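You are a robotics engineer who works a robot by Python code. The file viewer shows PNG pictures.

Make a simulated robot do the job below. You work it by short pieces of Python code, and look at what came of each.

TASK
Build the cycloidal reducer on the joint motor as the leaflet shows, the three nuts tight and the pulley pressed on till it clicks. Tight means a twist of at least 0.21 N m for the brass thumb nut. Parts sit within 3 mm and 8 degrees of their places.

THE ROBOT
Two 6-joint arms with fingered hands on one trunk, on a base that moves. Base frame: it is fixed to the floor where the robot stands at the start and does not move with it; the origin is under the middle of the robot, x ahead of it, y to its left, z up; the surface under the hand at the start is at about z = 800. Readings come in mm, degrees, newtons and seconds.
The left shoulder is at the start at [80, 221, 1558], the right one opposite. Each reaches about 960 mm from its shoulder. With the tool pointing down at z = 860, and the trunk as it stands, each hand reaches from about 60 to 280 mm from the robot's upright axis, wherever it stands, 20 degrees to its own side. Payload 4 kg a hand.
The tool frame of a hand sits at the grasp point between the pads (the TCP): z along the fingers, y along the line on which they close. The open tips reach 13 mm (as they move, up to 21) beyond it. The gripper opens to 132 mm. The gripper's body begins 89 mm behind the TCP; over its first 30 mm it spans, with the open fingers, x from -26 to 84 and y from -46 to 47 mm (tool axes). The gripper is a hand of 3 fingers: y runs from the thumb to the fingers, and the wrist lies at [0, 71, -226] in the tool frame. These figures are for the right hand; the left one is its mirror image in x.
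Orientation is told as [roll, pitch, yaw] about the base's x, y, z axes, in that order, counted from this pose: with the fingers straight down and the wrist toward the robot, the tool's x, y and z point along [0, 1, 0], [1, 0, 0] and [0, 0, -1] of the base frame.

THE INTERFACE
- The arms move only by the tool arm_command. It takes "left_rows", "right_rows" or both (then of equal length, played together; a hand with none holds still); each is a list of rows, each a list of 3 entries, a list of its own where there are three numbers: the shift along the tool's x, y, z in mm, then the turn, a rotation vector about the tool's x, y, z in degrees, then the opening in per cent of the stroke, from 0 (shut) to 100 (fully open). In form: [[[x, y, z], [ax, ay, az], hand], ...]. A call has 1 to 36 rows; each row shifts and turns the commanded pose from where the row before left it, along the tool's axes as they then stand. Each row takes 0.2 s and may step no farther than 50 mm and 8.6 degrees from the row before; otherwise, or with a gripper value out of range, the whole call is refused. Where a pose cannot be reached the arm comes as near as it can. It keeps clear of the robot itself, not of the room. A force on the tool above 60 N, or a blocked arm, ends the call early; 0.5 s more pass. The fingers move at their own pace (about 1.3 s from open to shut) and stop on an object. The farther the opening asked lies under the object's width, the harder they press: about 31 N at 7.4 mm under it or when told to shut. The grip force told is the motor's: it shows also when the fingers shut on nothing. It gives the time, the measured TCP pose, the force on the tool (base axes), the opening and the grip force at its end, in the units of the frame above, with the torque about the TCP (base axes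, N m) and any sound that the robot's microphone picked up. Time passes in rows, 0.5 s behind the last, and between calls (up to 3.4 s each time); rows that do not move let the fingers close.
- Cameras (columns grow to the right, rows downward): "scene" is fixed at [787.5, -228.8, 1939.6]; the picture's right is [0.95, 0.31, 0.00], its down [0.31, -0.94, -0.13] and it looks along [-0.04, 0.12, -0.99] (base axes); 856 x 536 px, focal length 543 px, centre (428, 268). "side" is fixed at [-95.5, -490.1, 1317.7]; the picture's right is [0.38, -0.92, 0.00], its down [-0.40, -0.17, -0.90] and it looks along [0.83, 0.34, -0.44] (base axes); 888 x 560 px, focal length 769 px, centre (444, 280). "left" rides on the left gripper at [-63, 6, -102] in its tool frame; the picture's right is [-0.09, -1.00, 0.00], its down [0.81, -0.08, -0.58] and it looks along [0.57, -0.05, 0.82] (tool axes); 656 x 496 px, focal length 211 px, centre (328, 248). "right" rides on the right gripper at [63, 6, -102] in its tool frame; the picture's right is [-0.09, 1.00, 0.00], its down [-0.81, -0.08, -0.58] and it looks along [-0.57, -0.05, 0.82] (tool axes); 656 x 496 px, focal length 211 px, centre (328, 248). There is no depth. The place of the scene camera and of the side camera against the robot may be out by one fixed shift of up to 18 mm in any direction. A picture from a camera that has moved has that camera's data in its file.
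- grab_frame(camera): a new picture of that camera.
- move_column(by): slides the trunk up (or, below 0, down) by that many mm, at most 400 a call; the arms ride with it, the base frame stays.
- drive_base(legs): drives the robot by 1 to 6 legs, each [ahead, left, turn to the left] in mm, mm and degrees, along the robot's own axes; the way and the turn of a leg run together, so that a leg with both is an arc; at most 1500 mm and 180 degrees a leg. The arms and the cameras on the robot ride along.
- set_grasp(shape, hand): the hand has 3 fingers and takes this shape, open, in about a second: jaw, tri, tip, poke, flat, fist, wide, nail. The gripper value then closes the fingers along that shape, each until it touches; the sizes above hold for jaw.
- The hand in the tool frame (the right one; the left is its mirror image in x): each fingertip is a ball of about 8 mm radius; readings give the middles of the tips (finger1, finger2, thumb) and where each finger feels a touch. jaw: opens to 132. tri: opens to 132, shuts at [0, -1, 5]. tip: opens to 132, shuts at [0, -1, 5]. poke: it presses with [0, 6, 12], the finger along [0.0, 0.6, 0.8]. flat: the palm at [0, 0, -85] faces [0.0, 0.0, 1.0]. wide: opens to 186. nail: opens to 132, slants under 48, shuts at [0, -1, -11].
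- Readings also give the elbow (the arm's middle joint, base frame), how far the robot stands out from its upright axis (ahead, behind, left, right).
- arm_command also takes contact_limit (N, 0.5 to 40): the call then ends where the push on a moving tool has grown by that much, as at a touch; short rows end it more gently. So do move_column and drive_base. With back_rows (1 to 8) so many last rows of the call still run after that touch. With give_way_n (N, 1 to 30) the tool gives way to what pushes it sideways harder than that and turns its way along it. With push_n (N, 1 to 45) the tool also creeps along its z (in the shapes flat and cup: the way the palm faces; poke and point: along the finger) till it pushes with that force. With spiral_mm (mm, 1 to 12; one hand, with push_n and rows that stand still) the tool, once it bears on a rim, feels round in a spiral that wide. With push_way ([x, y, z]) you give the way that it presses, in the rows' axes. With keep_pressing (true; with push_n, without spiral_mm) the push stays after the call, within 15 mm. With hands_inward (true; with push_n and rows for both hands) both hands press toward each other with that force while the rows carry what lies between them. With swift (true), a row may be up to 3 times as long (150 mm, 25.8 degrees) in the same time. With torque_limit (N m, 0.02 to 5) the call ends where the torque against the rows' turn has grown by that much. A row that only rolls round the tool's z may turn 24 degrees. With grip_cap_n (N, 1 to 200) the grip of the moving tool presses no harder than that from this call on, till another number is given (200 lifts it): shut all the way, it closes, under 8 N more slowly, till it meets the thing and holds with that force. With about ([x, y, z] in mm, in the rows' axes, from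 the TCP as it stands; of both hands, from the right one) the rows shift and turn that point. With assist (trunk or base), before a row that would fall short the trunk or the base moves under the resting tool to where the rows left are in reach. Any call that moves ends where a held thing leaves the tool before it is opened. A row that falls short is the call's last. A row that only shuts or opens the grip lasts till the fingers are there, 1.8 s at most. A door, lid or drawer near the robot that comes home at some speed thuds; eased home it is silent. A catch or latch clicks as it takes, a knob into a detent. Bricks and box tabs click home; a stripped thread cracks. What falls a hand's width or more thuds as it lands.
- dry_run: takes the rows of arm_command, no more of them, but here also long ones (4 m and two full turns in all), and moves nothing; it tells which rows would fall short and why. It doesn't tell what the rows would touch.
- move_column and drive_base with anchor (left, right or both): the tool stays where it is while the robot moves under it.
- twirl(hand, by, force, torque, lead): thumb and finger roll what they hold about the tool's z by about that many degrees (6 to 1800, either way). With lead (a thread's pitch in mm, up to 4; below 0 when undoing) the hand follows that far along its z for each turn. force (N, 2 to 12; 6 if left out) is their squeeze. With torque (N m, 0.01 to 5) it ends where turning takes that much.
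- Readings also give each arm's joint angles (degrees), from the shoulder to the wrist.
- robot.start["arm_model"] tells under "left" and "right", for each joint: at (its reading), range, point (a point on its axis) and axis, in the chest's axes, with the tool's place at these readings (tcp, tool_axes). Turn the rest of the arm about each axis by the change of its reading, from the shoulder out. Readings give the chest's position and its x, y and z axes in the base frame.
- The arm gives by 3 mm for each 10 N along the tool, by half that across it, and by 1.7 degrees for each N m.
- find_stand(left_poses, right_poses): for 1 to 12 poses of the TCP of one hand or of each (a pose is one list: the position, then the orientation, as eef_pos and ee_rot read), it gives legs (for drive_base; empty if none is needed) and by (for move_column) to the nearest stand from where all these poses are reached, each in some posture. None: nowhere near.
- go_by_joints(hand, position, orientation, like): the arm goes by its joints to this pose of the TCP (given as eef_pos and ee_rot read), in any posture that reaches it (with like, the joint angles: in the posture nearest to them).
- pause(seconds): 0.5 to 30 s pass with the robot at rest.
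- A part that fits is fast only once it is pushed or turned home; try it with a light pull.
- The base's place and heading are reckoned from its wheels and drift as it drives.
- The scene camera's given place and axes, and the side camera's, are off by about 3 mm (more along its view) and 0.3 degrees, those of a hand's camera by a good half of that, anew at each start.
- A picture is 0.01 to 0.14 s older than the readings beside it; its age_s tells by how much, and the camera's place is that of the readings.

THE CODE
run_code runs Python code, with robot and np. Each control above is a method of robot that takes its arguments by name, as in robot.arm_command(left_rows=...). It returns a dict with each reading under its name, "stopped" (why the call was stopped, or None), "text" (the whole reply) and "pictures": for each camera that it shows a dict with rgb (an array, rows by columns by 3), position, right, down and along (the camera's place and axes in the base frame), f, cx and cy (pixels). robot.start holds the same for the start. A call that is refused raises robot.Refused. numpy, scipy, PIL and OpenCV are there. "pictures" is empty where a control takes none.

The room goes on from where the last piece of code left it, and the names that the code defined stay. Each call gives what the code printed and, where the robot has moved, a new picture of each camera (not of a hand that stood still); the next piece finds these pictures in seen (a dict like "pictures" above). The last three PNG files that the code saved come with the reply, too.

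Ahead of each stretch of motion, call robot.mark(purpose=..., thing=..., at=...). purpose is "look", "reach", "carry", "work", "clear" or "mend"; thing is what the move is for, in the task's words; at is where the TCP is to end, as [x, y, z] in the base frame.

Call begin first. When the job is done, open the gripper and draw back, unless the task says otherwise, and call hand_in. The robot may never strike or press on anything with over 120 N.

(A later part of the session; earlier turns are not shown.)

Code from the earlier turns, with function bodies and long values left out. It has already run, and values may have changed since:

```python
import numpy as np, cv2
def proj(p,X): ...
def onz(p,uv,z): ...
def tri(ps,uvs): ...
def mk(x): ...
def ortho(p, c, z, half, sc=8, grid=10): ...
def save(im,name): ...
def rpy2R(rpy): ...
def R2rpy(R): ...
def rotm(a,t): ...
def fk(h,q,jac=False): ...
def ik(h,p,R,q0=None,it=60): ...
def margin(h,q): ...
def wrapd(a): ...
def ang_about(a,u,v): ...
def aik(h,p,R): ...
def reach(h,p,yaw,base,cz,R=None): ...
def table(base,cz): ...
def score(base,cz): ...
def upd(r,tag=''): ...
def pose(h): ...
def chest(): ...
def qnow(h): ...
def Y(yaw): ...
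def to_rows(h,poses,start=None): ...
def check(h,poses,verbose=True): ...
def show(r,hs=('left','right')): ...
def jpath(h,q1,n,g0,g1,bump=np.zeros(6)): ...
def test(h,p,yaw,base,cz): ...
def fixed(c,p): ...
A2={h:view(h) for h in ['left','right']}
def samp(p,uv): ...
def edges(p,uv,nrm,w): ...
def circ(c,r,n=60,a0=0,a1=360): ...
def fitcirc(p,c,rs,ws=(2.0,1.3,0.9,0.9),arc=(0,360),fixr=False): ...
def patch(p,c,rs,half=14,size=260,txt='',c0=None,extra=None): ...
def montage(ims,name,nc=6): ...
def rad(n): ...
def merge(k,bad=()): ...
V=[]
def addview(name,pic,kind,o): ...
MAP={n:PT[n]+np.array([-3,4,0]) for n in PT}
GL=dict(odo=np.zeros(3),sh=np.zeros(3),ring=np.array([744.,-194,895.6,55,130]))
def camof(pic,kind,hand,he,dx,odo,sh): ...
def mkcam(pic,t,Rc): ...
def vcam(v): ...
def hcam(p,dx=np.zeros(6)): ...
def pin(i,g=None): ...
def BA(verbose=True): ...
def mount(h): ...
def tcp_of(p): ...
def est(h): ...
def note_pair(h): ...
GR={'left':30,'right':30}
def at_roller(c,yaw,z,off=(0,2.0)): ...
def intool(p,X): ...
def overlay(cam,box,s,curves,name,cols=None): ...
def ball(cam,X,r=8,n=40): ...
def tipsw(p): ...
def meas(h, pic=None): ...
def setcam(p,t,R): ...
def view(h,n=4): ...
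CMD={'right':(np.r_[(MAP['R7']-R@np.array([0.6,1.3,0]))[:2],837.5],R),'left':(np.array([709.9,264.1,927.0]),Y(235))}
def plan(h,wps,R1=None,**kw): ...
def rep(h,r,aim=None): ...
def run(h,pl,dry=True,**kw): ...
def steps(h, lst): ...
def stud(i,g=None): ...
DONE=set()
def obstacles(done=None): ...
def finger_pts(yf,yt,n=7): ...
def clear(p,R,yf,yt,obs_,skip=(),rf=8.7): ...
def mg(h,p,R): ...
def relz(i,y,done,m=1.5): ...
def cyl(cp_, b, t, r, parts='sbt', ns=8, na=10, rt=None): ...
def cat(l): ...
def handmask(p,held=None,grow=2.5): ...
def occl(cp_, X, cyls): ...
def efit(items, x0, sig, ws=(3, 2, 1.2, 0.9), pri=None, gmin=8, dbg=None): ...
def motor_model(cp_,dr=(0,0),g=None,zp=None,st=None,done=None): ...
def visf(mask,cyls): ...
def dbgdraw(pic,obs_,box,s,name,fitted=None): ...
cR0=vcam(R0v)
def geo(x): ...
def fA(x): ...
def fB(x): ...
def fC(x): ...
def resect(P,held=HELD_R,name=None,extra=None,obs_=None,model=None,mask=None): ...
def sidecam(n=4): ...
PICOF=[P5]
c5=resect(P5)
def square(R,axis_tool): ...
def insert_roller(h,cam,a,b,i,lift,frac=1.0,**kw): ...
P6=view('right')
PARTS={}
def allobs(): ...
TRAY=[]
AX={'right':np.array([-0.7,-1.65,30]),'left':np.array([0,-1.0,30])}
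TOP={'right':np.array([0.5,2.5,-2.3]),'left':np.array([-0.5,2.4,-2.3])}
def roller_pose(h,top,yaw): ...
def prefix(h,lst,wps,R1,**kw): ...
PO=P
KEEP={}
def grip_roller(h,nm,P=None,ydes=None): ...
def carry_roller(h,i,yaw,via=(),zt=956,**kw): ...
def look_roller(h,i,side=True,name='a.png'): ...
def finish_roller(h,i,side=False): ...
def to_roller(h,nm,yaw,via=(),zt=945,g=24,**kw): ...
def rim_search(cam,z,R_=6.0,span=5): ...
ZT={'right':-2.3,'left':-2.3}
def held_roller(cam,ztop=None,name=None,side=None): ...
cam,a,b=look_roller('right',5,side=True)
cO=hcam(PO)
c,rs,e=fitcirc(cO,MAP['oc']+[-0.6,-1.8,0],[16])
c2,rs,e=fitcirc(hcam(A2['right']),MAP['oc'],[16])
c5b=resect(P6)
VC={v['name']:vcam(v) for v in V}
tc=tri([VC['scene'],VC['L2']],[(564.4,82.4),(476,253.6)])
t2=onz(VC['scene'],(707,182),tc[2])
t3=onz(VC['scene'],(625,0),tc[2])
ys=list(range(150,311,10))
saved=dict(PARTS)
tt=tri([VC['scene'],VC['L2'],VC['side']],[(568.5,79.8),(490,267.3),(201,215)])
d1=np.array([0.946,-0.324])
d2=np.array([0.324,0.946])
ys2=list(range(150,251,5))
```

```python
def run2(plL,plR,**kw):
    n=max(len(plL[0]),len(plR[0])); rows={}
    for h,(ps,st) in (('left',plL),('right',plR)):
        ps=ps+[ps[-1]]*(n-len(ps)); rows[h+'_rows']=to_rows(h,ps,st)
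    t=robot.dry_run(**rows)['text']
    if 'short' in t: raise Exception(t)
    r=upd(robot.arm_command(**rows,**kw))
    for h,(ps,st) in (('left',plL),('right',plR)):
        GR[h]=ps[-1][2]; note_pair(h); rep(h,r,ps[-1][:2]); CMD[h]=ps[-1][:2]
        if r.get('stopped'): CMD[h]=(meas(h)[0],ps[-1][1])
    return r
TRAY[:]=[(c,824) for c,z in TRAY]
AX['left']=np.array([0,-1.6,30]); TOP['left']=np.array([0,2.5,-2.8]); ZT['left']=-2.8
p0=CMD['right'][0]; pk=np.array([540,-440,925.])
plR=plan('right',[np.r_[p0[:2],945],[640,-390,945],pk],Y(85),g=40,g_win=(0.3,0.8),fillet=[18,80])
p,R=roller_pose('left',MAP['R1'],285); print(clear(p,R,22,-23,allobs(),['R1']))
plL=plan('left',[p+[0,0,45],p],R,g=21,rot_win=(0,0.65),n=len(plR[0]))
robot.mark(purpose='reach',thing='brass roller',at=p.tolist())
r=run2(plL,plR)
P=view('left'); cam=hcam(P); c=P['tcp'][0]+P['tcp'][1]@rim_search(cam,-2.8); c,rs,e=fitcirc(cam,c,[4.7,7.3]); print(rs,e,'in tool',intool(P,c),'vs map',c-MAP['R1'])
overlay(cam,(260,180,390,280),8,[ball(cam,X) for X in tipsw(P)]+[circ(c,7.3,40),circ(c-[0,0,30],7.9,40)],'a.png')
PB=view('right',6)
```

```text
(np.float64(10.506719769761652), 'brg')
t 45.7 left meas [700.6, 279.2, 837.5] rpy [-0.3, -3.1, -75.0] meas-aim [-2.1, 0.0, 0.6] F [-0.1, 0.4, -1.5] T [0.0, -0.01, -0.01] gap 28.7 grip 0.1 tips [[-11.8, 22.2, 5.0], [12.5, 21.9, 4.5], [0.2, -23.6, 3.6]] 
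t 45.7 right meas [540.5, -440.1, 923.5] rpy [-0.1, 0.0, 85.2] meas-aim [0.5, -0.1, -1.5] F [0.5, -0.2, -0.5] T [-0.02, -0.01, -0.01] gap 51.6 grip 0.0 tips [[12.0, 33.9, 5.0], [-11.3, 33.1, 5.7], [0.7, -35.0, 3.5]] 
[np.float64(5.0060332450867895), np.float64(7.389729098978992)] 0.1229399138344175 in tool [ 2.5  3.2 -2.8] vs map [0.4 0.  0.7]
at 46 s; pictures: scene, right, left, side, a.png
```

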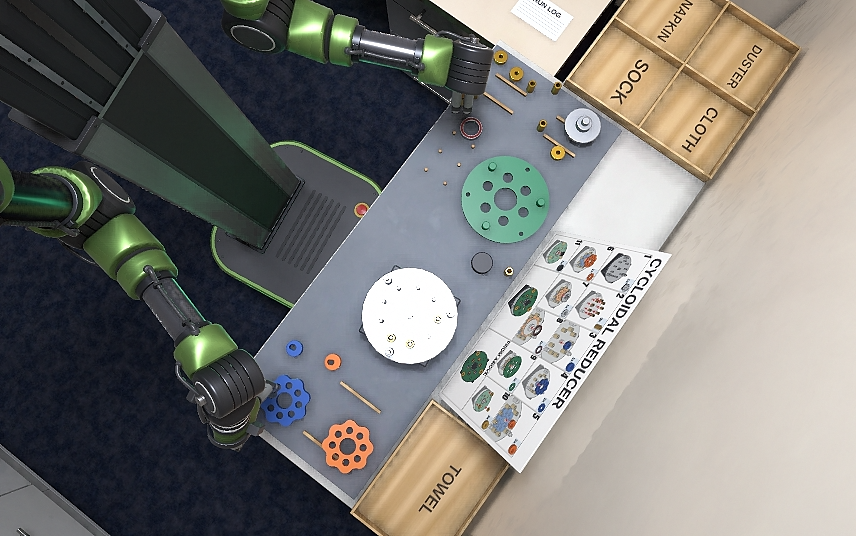

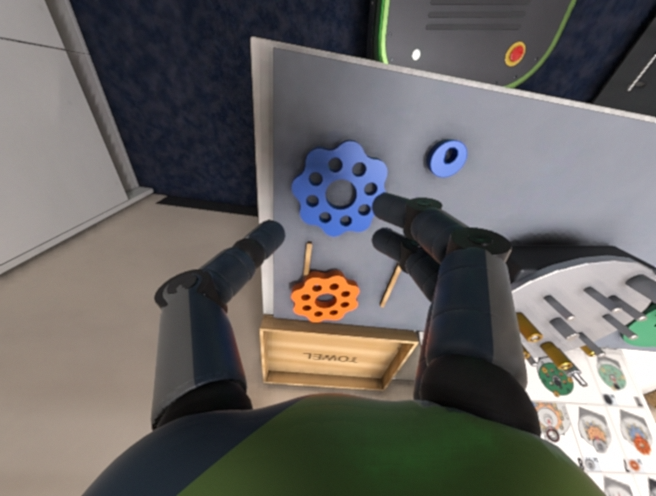

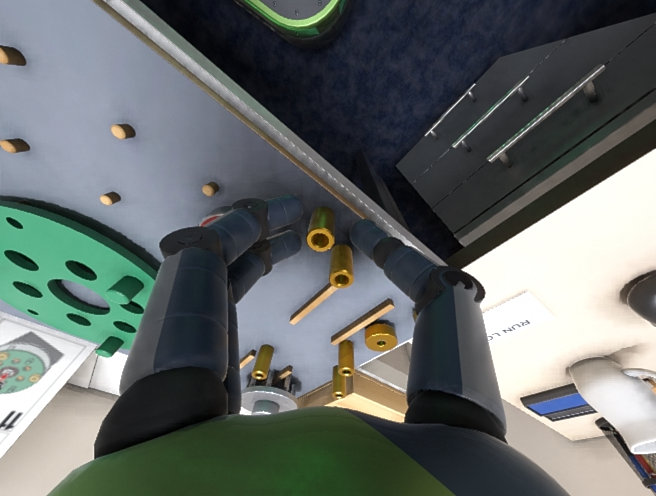

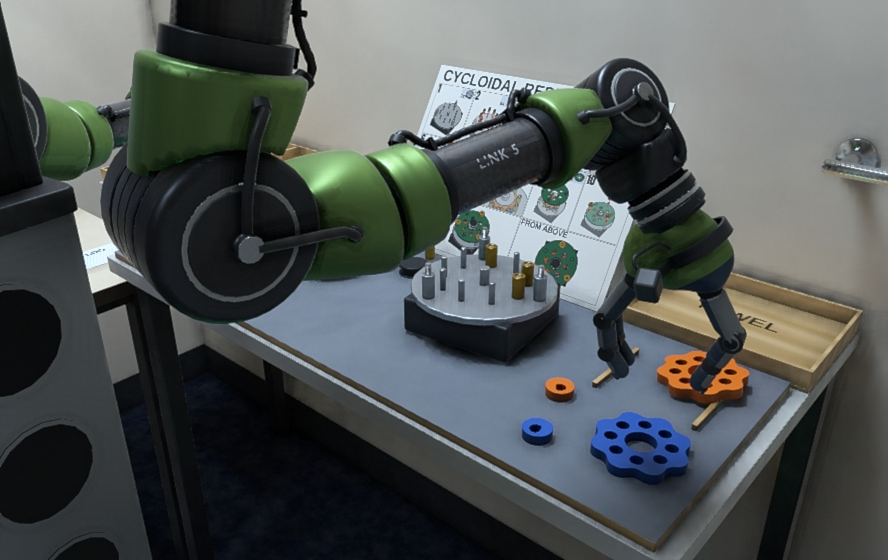

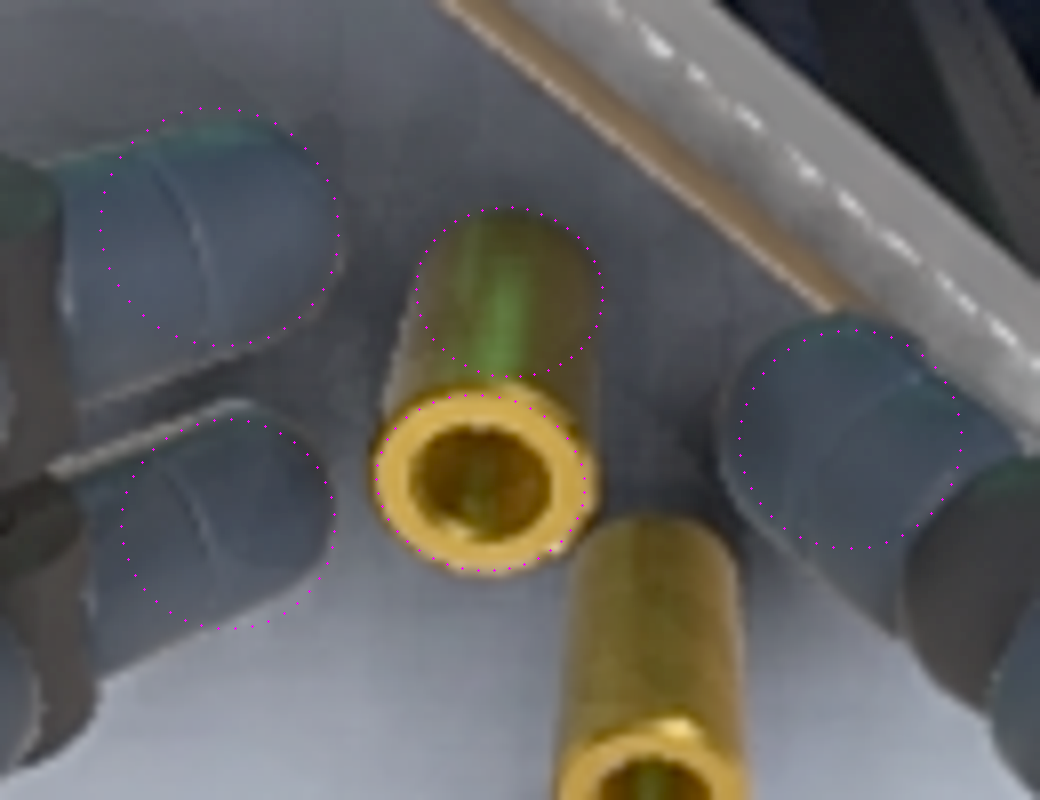

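```python
def grip_roller(h,nm,P=None):
    P=P or view(h); KEEP[nm]=P; cam=hcam(P); t,R=P['tcp']; p,Rc=CMD[h]
    zh=0.65*t[2]+0.35*p[2]; dz=(839.8+(Rc@-TOP[h])[2])-zh   # how far the hand is too low
    zt=TOP[h][2]-dz
    c=t+R@rim_search(cam,zt); c,rs,e=fitcirc(cam,c,[4.8,7.35],ws=(1.5,1.2,0.9,0.9)); d=intool(P,c)-TOP[h]
    print(nm,'radii',np.round(rs,2).tolist(),'rms %.2f'%e,'offset',np.round(d,2).tolist(),'dz %.1f'%dz,'vs map',c-MAP[nm])
    assert e<0.22 and np.linalg.norm(d[:2])<5 and 4.2<rs[0]<5.3 and 6.8<rs[1]<8.1
    dw=Rc@np.r_[d[:2],0]; dw[2]=dz; ZT[h]=TOP[h][2]
    r=run(h,steps(h,[(p+dw,None,min(18,GR[h])),(None,None,0),(None,None,0)]),grip_cap_n=6)
    CMD[h]=(0.5*meas(h)[0]+0.5*roller_pose(h,MAP[nm],R2rpy(Rc)[2])[0],CMD[h][1])
    PARTS.pop(nm,None)
    assert 3<r[h+'_finger_gap']<13 and len(r.get(h+'_touch',[]))>=2, 'grip?'
    return r
TOP['left']=np.array([0,3.0,-2.8])
for y in (236,238,240,242):
    p,R=roller_pose('left',pin(0)+[0,0,35.5],y); print(y,mg('left',p,R),mg('left',p+[0,0,10],R),mg('left',p+[20,60,12],R),[round(clear(p-[0,0,33.9-l],R,16,-18,obstacles(),['q0'])[0],1) for l in (8,11,14,17)])
grip_roller('left','R1',P)
carry_roller('left',0,238,zt=938,rot_win=(0.1,0.75))
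cam,a,b=look_roller('left',0,side=True)
```

```text
236 5.774374619328228 4.456486056424836 6.839054632697369 [np.float64(-1.5), np.float64(-1.4), np.float64(-0.4), np.float64(1.5)]
238 4.741214761900281 3.4179692199222274 5.7441710928956695 [np.float64(-0.9), np.float64(-0.8), np.float64(0.2), np.float64(1.9)]
240 3.7208048146094512 2.3915711983003547 4.658318256637941 [np.float64(-0.3), np.float64(-0.2), np.float64(0.7), np.float64(2.4)]
242 2.713913138456917 1.3780708704156126 3.5822438155929177 [np.float64(0.3), np.float64(0.4), np.float64(1.3), np.float64(2.9)]
R1 radii [5.03, 7.42] rms 0.13 offset [2.75, 0.18, 0.43] dz -0.4 vs map [0.7 0.1 0.3]
t 47.6 left meas [703.9, 279.8, 836.1] rpy [-0.3, -3.2, -75.0] meas-aim [-1.5, 0.1, -0.3] F [0.0, 0.3, 0.3] T [0.0, -0.01, 0.0] gap 5.7 grip 5.2 tips [[-12.2, 12.5, 6.4], [11.9, 7.7, 4.4], [0.4, -11.3, 4.1]] {'left_mean force': [-0.16, 0.34, -0.19], 'left_touch': [[-6.5, 8.0, 5.5], [5.9, 4.8, 5.1], [-0.7, -4.9, 4.0]], 'right_mean force': [-0.25, -0.21, -0.01]}
t 52.7 left meas [711.4, -149.6, 929.1] rpy [-0.2, -3.1, -122.1] meas-aim [0.8, -1.2, 0.5] F [0.3, -0.7, -0.4] T [-0.01, 0.01, 0.02] gap 4.9 grip 6.7 tips [[-11.8, 11.0, 5.7], [11.9, 7.4, 4.5], [0.4, -11.3, 4.1]] {'left_touch': [[-7.0, 6.8, 4.9], [6.8, 4.1, 4.2], [-1.1, -4.7, 3.6]]}
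resect [0.64, 0.66, -0.99, 0.02, 0.03, -0.09, -0.02, -0.14] sd [0.26, 0.27, 0.33] rms 0.16 n 140 tcp [711.93, -148.96, 928.08] rpy [-0.21, -3.08, -122.14] tcp-cmd [1.31, -0.54, -0.48]
roller top [-0.81, 2.67, -4.45] bottom [-0.62, 1.03, 25.5] sd [0.17, 0.07, 0.22, 0.21, 0.18] rms 0.14 n 94 [0.25, -0.09, -0.28]
bottom - pin [0.94, 0.23, 6.66] top - pin [0.86, 0.25, 36.66]
at 53 s; pictures: scene, left, side, b.png, a.png
```

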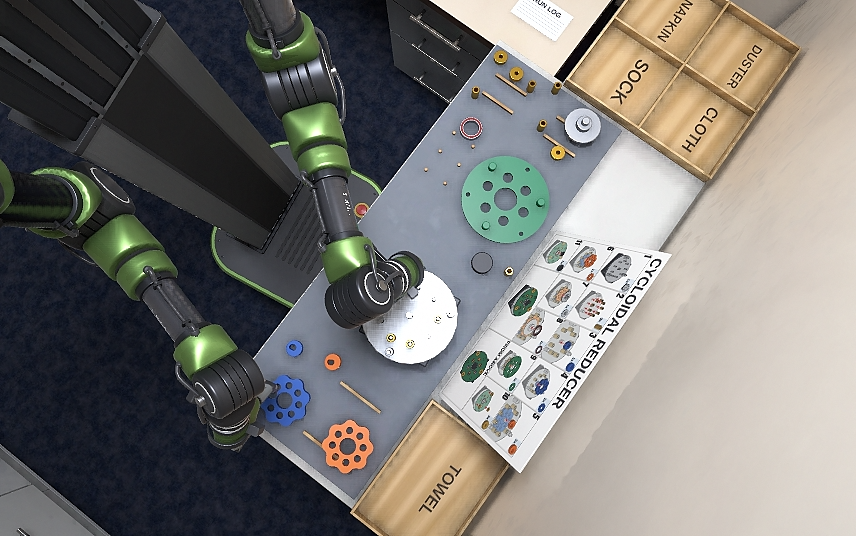

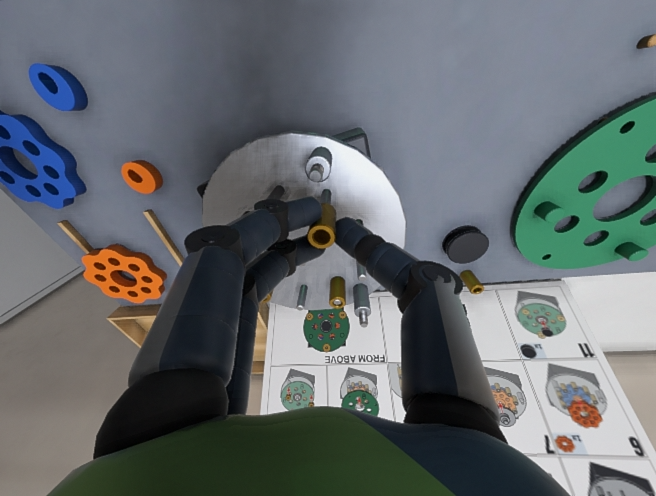

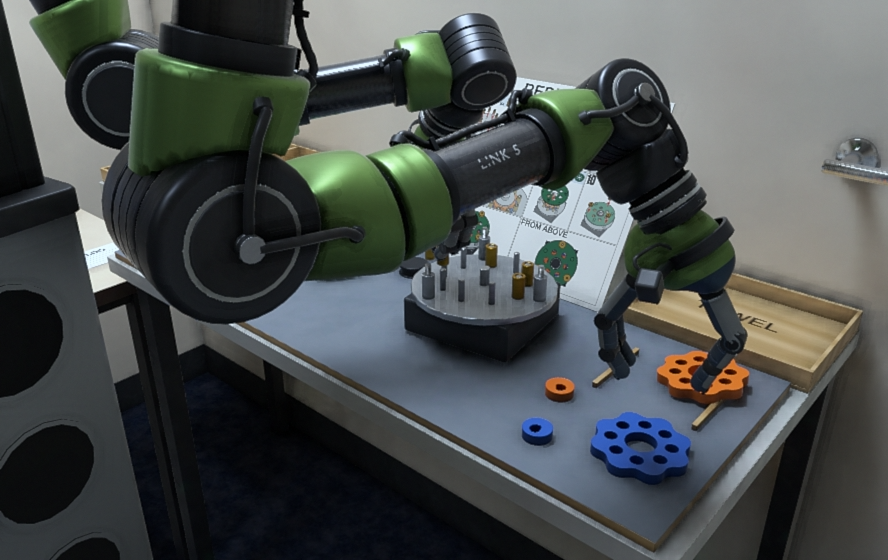

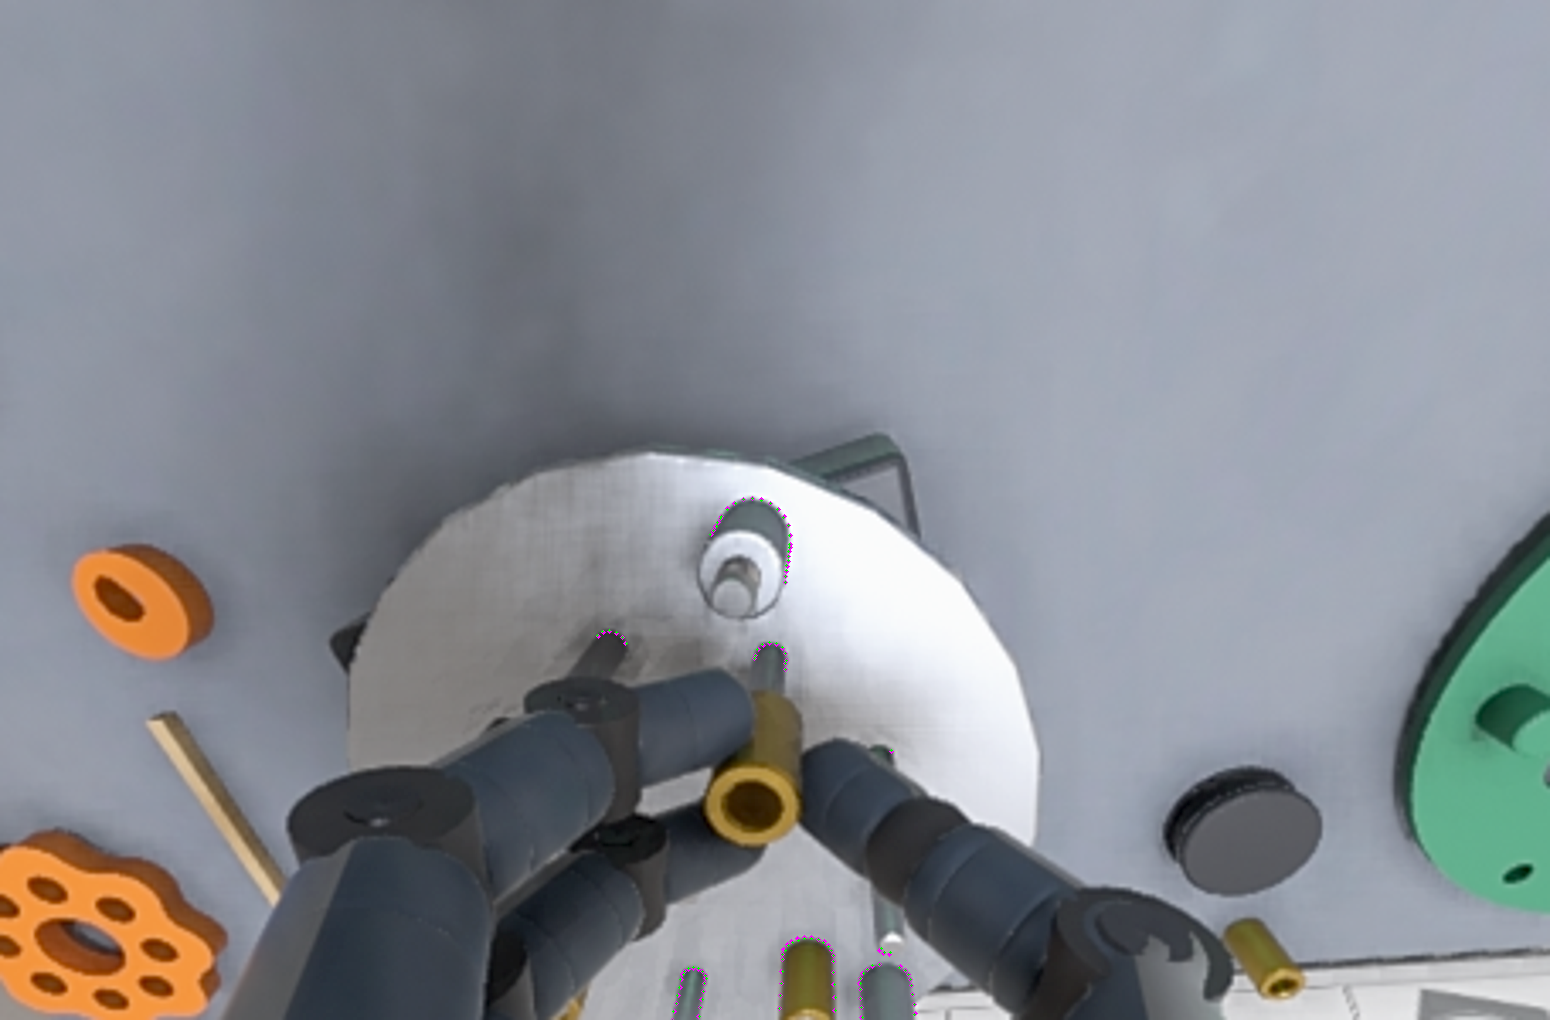

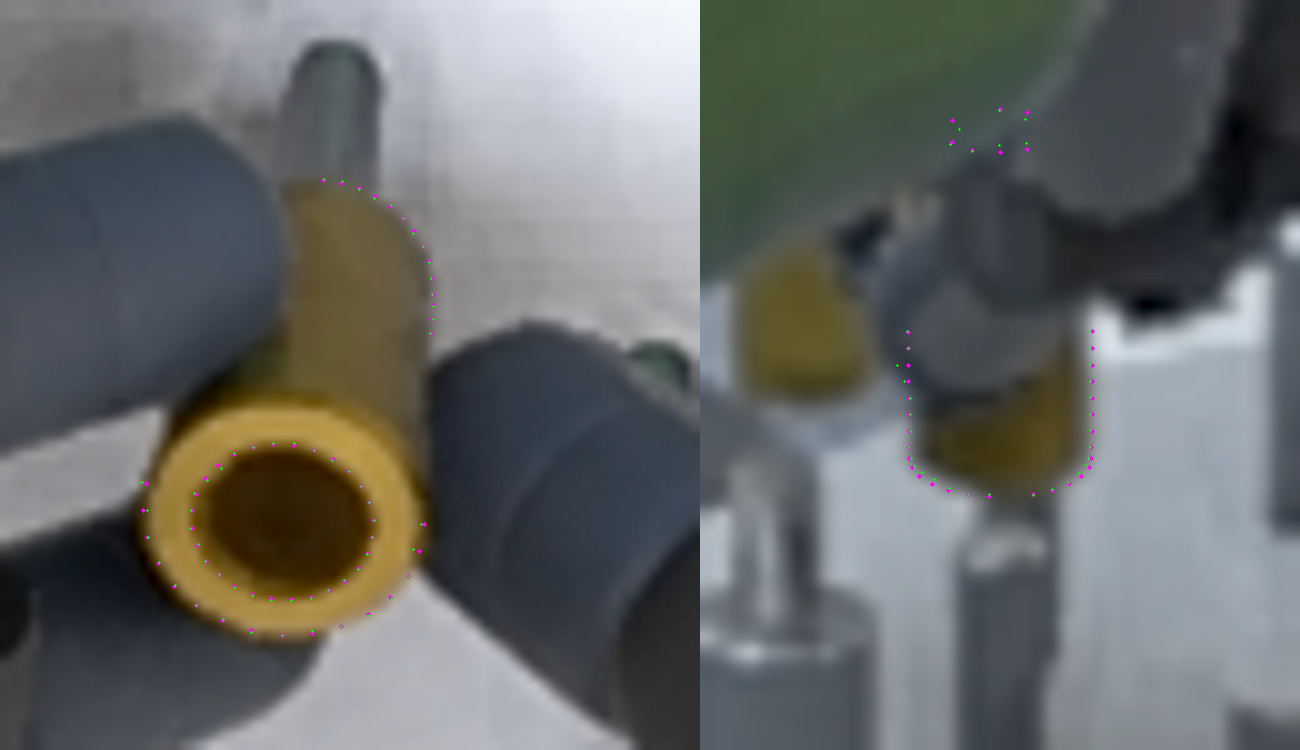

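```python
ZT['left']=-4.3
r=insert_roller('left',cam,a,b,0,15.5,frac=0.6,contact_limit=4)
def look_roller(h,i,side=True,name='a.png'):
    P=view(h); PICOF[0]=P; cam=resect(P); a,b=held_roller(cam,name=name,side=sidecam() if side else None); t,R=cam['tcp']
    print('bottom - pin',np.round(t+R@b-pin(i),2).tolist(),'top - pin',np.round(t+R@a-pin(i),2).tolist()); return cam,a,b
finish_roller('left',0,side=False)
ZB={'left':-1.0,'right':0.3}
TOP['left']=np.array([0.5,3.0,-3.5])
def grip_roller(h,nm,P=None):
    P=P or view(h); KEEP[nm]=P; cam=hcam(P); t,R=P['tcp']; p,Rc=CMD[h]
    zh=0.7*(t[2]+ZB[h])+0.3*p[2]; dz=(839.8+(Rc@-TOP[h])[2])-zh   # how far the hand is too low
    zt=TOP[h][2]-dz
    c=t+R@rim_search(cam,zt); c,rs,e=fitcirc(cam,c,[4.8,7.35],ws=(1.5,1.2,0.9,0.9)); d=intool(P,c)-TOP[h]
    print(nm,'radii',np.round(rs,2).tolist(),'rms %.2f'%e,'offset',np.round(d,2).tolist(),'dz %.1f'%dz,'vs map',c-MAP[nm])
    assert e<0.22 and np.linalg.norm(d[:2])<5 and 4.0<rs[0]<5.3 and 6.8<rs[1]<8.1
    dw=Rc@np.r_[d[:2],0]; dw[2]=dz; ZT[h]=TOP[h][2]
    r=run(h,steps(h,[(p+dw,None,min(18,GR[h])),(None,None,0),(None,None,0)]),grip_cap_n=6)
    CMD[h]=(0.5*(meas(h)[0]+[0,0,ZB[h]])+0.5*roller_pose(h,MAP[nm],R2rpy(Rc)[2])[0],CMD[h][1])
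    PARTS.pop(nm,None)
    assert 3<r[h+'_finger_gap']<13 and len(r.get(h+'_touch',[]))>=2, 'grip?'
    return r
```

```text
end clearance (np.float64(0.851596906083401), 's0')
t 54.5 left meas [711.0, -148.2, 910.3] rpy [-0.1, -3.0, -122.1] meas-aim [-0.1, 1.0, 1.8] F [1.1, 0.1, 0.3] T [-0.03, 0.03, 0.01] gap 4.9 grip 7.4 tips [[-11.8, 11.0, 5.7], [11.9, 7.4, 4.5], [0.4, -11.3, 4.1]] {'left_touch': [[-6.2, 7.1, 5.3], [5.9, 4.1, 4.5], [-0.5, -5.1, 3.5]]}
resect [-0.45, -0.07, -0.67, -0.03, 0.03, -0.12, 0.06, -0.16] sd [0.23, 0.23, 0.32] rms 0.16 n 134 tcp [710.38, -148.39, 909.57] rpy [-0.15, -3.06, -122.19] tcp-cmd [-0.65, 0.81, 1.06]
roller top [-1.06, 2.35, -4.28] bottom [0.43, 1.3, 25.66] sd [0.41, 0.07, 0.62, 0.26, 0.19] rms 0.13 n 58 [0.25, -0.05, 0.0]
bottom - pin [0.16, 0.0, -12.0] top - pin [-0.75, 1.22, 17.96]
t 55.9 left meas [710.6, -148.2, 910.4] rpy [-0.1, -3.1, -122.1] meas-aim [0.3, 0.2, 0.8] F [-0.1, -0.4, 0.1] T [0.0, -0.03, -0.01] gap 17.9 grip 0.1 tips [[-11.8, 17.1, 5.0], [12.3, 17.7, 5.5], [-0.9, -18.4, 3.8]] {'left_mean force': [0.56, -0.64, 0.08], 'right_mean force': [-0.16, -0.15, -0.19]}
at 56 s; pictures: scene, left, side, a.png
```

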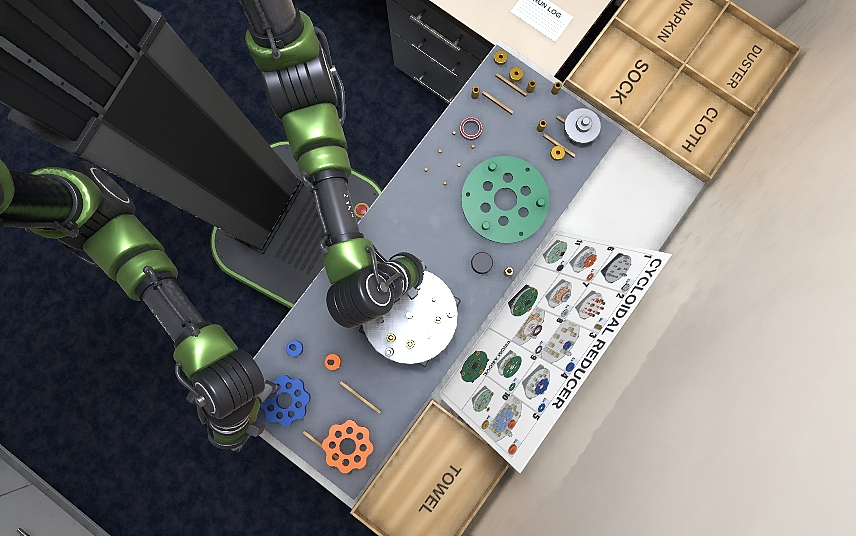

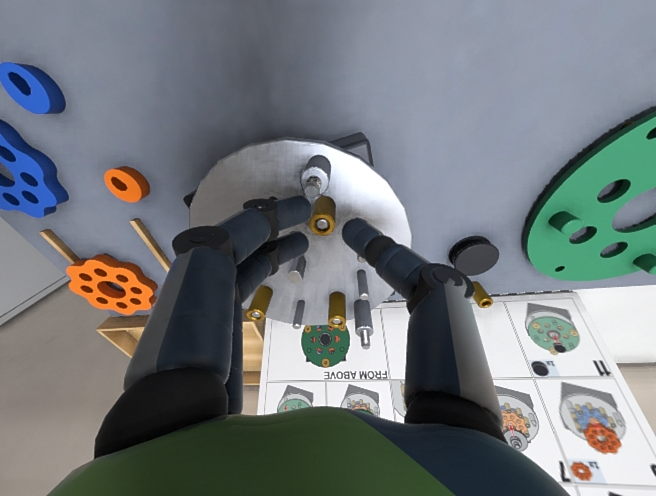

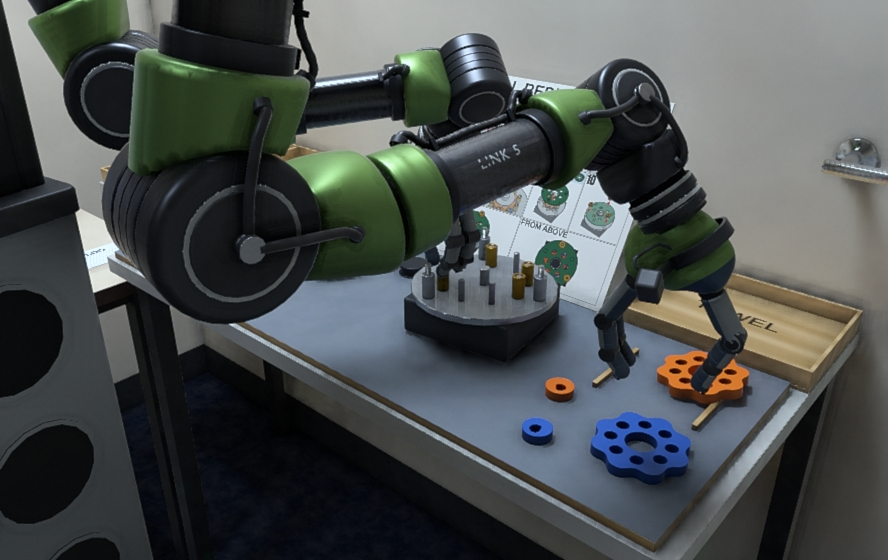

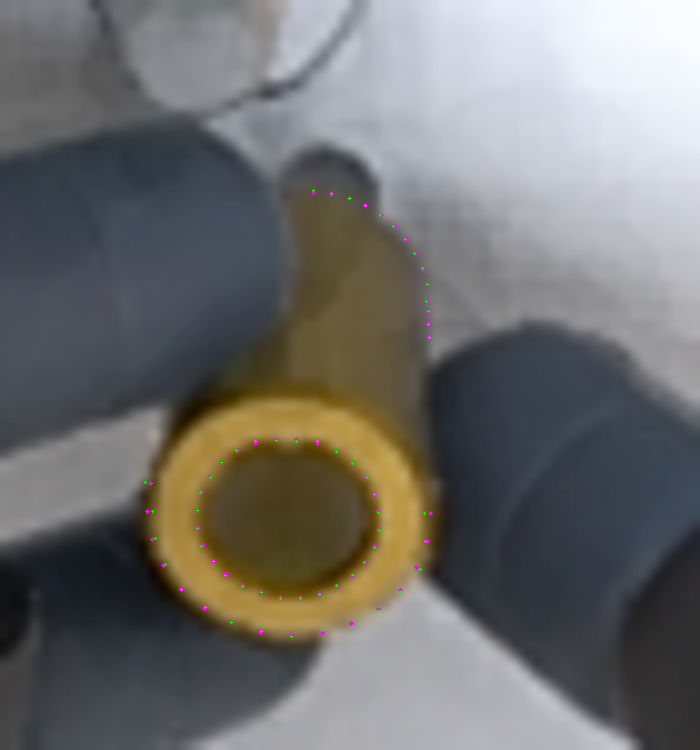

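```python
CMD['left']=(CMD['left'][0]+[0.3,-0.4,-0.5],CMD['left'][1])
to_roller('left','R2',238,zt=936,g=22,vmax=240)
grip_roller('left','R2')
carry_roller('left',8,205,zt=954,vmax=240,rot_win=(0.15,0.8))
cam,a,b=look_roller('left',8,side=True)
```

```text
pick clearance (np.float64(20.699604046243664), 'brg')
t 60.8 left meas [727.6, 301.1, 837.7] rpy [-0.1, -3.1, -122.1] meas-aim [0.1, -0.9, 1.5] F [0.2, -0.8, 0.2] T [0.02, -0.01, -0.03] gap 27.9 grip 0.1 tips [[-11.7, 21.6, 6.1], [11.6, 22.0, 5.1], [0.4, -23.6, 4.1]] 
R2 radii [4.96, 7.25] rms 0.11 offset [0.57, -0.12, 0.36] dz -0.4 vs map [ 0.6 -1.1  1.2]
t 62.6 left meas [727.6, 301.0, 837.6] rpy [-0.1, -3.1, -122.0] meas-aim [-0.5, -0.7, 1.8] F [-0.8, -0.1, 0.4] T [-0.03, 0.02, 0.05] gap 6.3 grip 5.8 tips [[-10.8, 12.2, 5.0], [12.2, 11.1, 5.5], [0.1, -11.0, 4.2]] {'left_mean force': [-0.01, 0.1, -0.04], 'left_touch': [[-7.2, 8.1, 5.0], [7.0, 9.4, 5.8], [-1.0, -4.1, 4.8]], 'right_mean force': [-0.23, -0.23, -0.09]}
t 67.7 left meas [693.2, -181.8, 929.8] rpy [-0.1, -3.4, -154.8] meas-aim [0.7, -0.0, 1.9] F [0.2, -0.1, -0.1] T [0.0, -0.03, 0.01] gap 5.2 grip 9.5 tips [[-12.1, 10.2, 4.9], [12.3, 10.1, 6.0], [-0.1, -10.5, 4.2]] {'left_touch': [[-7.3, 7.3, 4.5], [5.3, 7.6, 5.9], [-1.4, -3.9, 3.6]]}
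resect [0.59, 1.16, -2.1, -0.02, 0.04, -0.07, 0.07, -0.12] sd [0.21, 0.2, 0.22] rms 0.17 n 247 tcp [693.69, -180.69, 927.67] rpy [-0.1, -3.42, -154.88] tcp-cmd [1.11, 1.06, -0.19]
roller top [-0.06, 3.81, -3.83] bottom [0.92, 1.19, 26.04] sd [0.16, 0.07, 0.18, 0.21, 0.2] rms 0.17 n 90 [-0.22, 0.04, -0.14]
bottom - pin [1.34, 0.75, 5.73] top - pin [0.19, 1.23, 35.71]
at 68 s; pictures: scene, left, side, a.png
```

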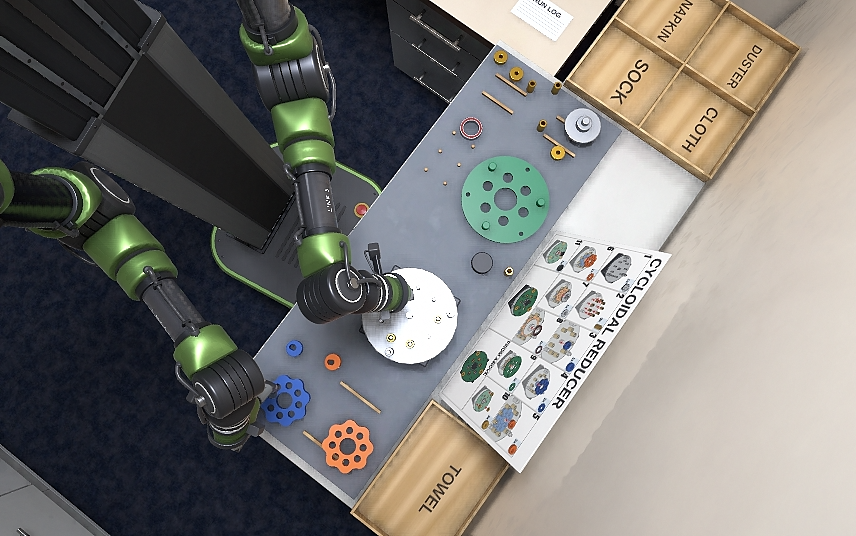

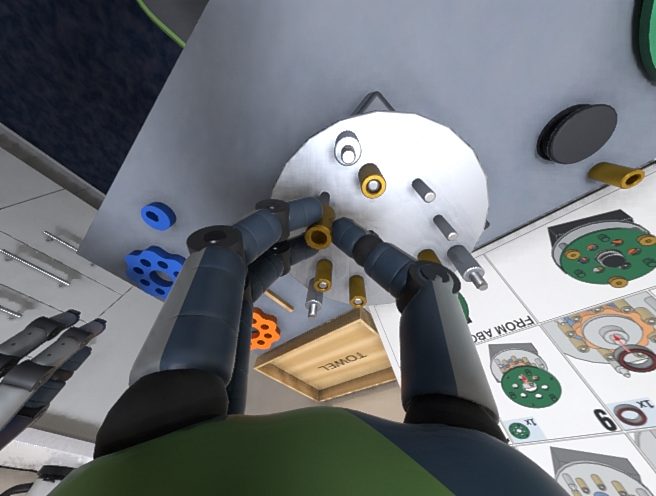

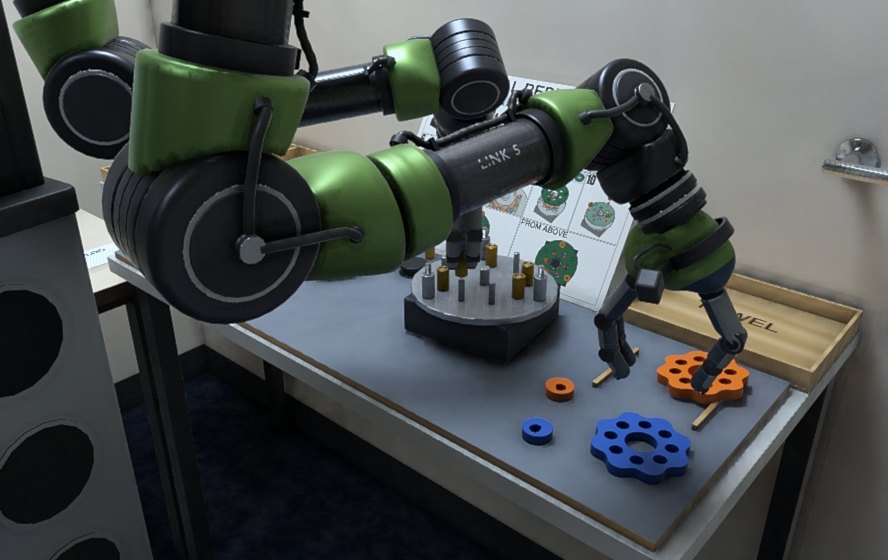

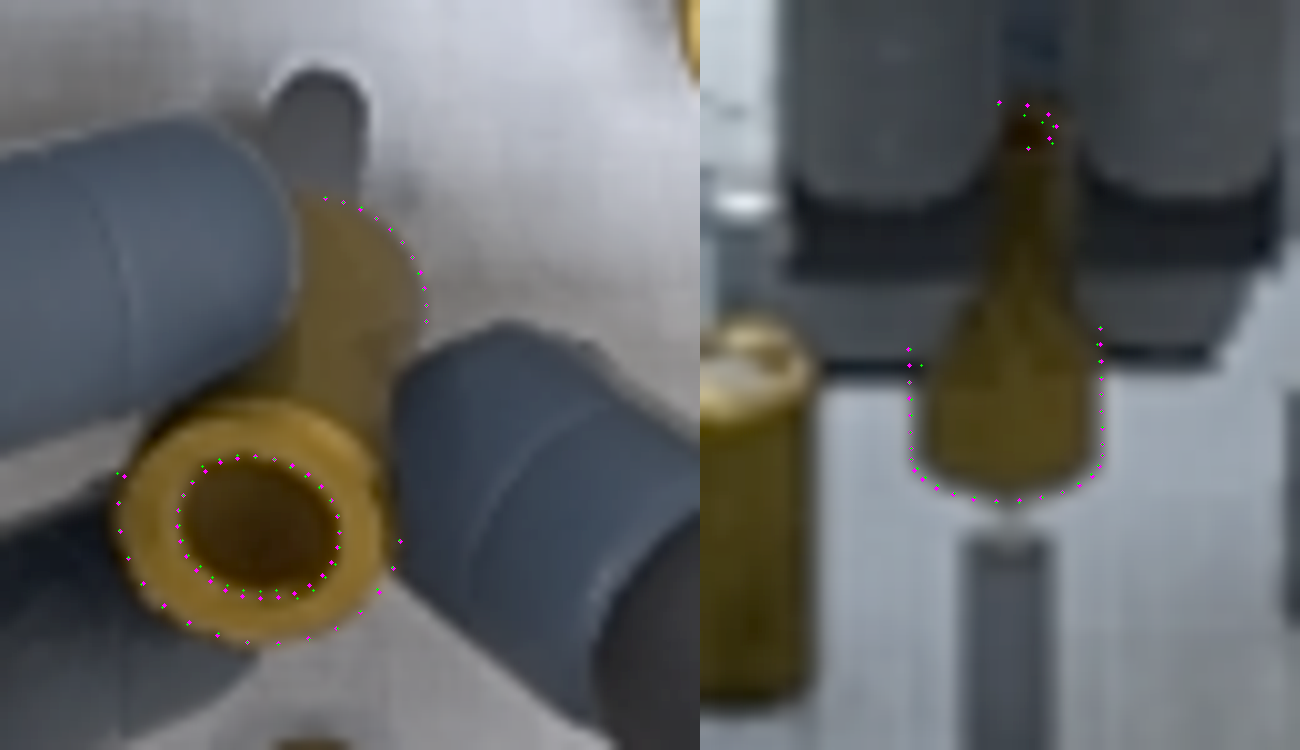

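```python
ZB['left']=-1.4
r=insert_roller('left',cam,a,b,8,5.0,frac=0.5,contact_limit=4)
finish_roller('left',8,side=True)
CMD['left']=(CMD['left'][0]+[0.3,-0.4,-0.5],CMD['left'][1])
to_roller('left','R3',252,zt=940,g=22,vmax=240)
grip_roller('left','R3')
CMD['left']=(CMD['left'][0]+[0.8,0.5,0],CMD['left'][1])
carry_roller('left',2,220,zt=945,vmax=240,rot_win=(0.15,0.8))
cam,a,b=look_roller('left',2,side=True)
```

```text
end clearance (np.float64(5.213427965973489), 'q0')
t 70.1 left meas [692.7, -182.5, 899.8] rpy [-0.8, -3.8, -154.7] meas-aim [-0.1, -0.9, 1.3] F [0.7, 1.6, 0.9] T [-0.02, -0.01, 0.02] gap 5.0 grip 9.9 tips [[-12.1, 10.2, 4.9], [12.4, 9.4, 3.6], [0.1, -10.8, 4.6]] {'left_touch': [[-7.2, 7.5, 4.5], [6.1, 6.8, 3.9], [-0.9, -5.1, 4.4]]}
resect [0.19, 0.35, -1.12, 0.03, 0.03, -0.13, 0.08, -0.14] sd [0.16, 0.14, 0.18] rms 0.17 n 233 tcp [692.73, -182.19, 898.6] rpy [-0.88, -3.83, -154.82] tcp-cmd [-0.12, -0.54, 0.11]
roller top [-0.52, 3.05, -3.96] bottom [0.75, 1.24, 25.96] sd [0.17, 0.08, 0.21, 0.21, 0.23] rms 0.20 n 89 [-0.2, 0.01, -0.1]
bottom - pin [-0.06, -0.38, -23.23] top - pin [-0.22, 0.44, 6.75]
t 71.4 left meas [691.6, -184.0, 898.7] rpy [-0.8, -3.8, -154.7] meas-aim [-1.2, -1.8, 0.1] F [0.4, 0.6, 0.1] T [0.02, -0.01, 0.02] gap 17.8 grip 0.1 tips [[-11.8, 17.0, 5.5], [11.7, 17.2, 4.9], [0.4, -18.2, 3.7]] {'left_mean force': [0.21, 0.68, -0.13], 'right_mean force': [0.02, -0.12, -0.17]}
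pick clearance (np.float64(16.469061512314894), 'nB')
t 77.1 left meas [834.8, 352.8, 835.2] rpy [-0.3, -3.4, -108.1] meas-aim [-0.5, 0.9, -1.0] F [0.6, 0.4, -0.5] T [0.0, 0.01, -0.01] gap 26.8 grip 0.1 tips [[-12.2, 22.2, 6.2], [11.2, 23.1, 6.1], [-0.2, -22.9, 4.0]] 
R3 radii [4.96, 7.23] rms 0.10 offset [1.05, 0.86, -1.68] dz 1.7 vs map [ 0.3 -0.2  0.8]
t 78.7 left meas [834.3, 351.1, 837.4] rpy [-0.4, -3.3, -108.1] meas-aim [-1.7, 0.3, -0.4] F [0.1, -0.5, -0.3] T [0.0, 0.0, 0.0] gap 6.6 grip 6.1 tips [[-12.4, 10.8, 5.0], [12.5, 11.1, 5.2], [-0.2, -10.8, 4.2]] {'left_mean force': [-0.23, -0.18, -0.14], 'left_touch': [[-7.9, 7.8, 4.7], [5.7, 8.3, 4.7], [0.7, -3.8, 4.5]], 'right_mean force': [0.04, -0.02, -0.19]}
t 83.8 left meas [781.4, -150.1, 932.2] rpy [-0.2, -3.1, -139.9] meas-aim [-0.2, -1.3, 4.4] F [-0.3, -0.3, -0.9] T [0.0, 0.0, -0.01] gap 5.8 grip 9.7 tips [[-11.6, 9.3, 4.7], [12.5, 11.1, 5.2], [-0.2, -10.8, 4.2]] {'left_touch': [[-6.9, 6.1, 4.1], [6.6, 7.1, 5.0], [0.6, -4.4, 3.8]]}
resect [-0.31, 0.14, -1.55, 0.02, -0.02, -0.01, 0.11, -0.15] sd [0.23, 0.23, 0.21] rms 0.20 n 176 tcp [781.14, -149.9, 930.69] rpy [-0.17, -3.1, -139.93] tcp-cmd [-0.51, -1.13, 2.83]
roller top [0.74, 3.15, -4.16] bottom [0.74, 1.54, 25.79] sd [0.16, 0.07, 0.2, 0.21, 0.19] rms 0.14 n 85 [0.17, -0.07, -0.18]
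bottom - pin [-0.49, -1.34, 9.0] top - pin [-0.43, -1.4, 39.0]
at 84 s; pictures: scene, left, side, a.png
```

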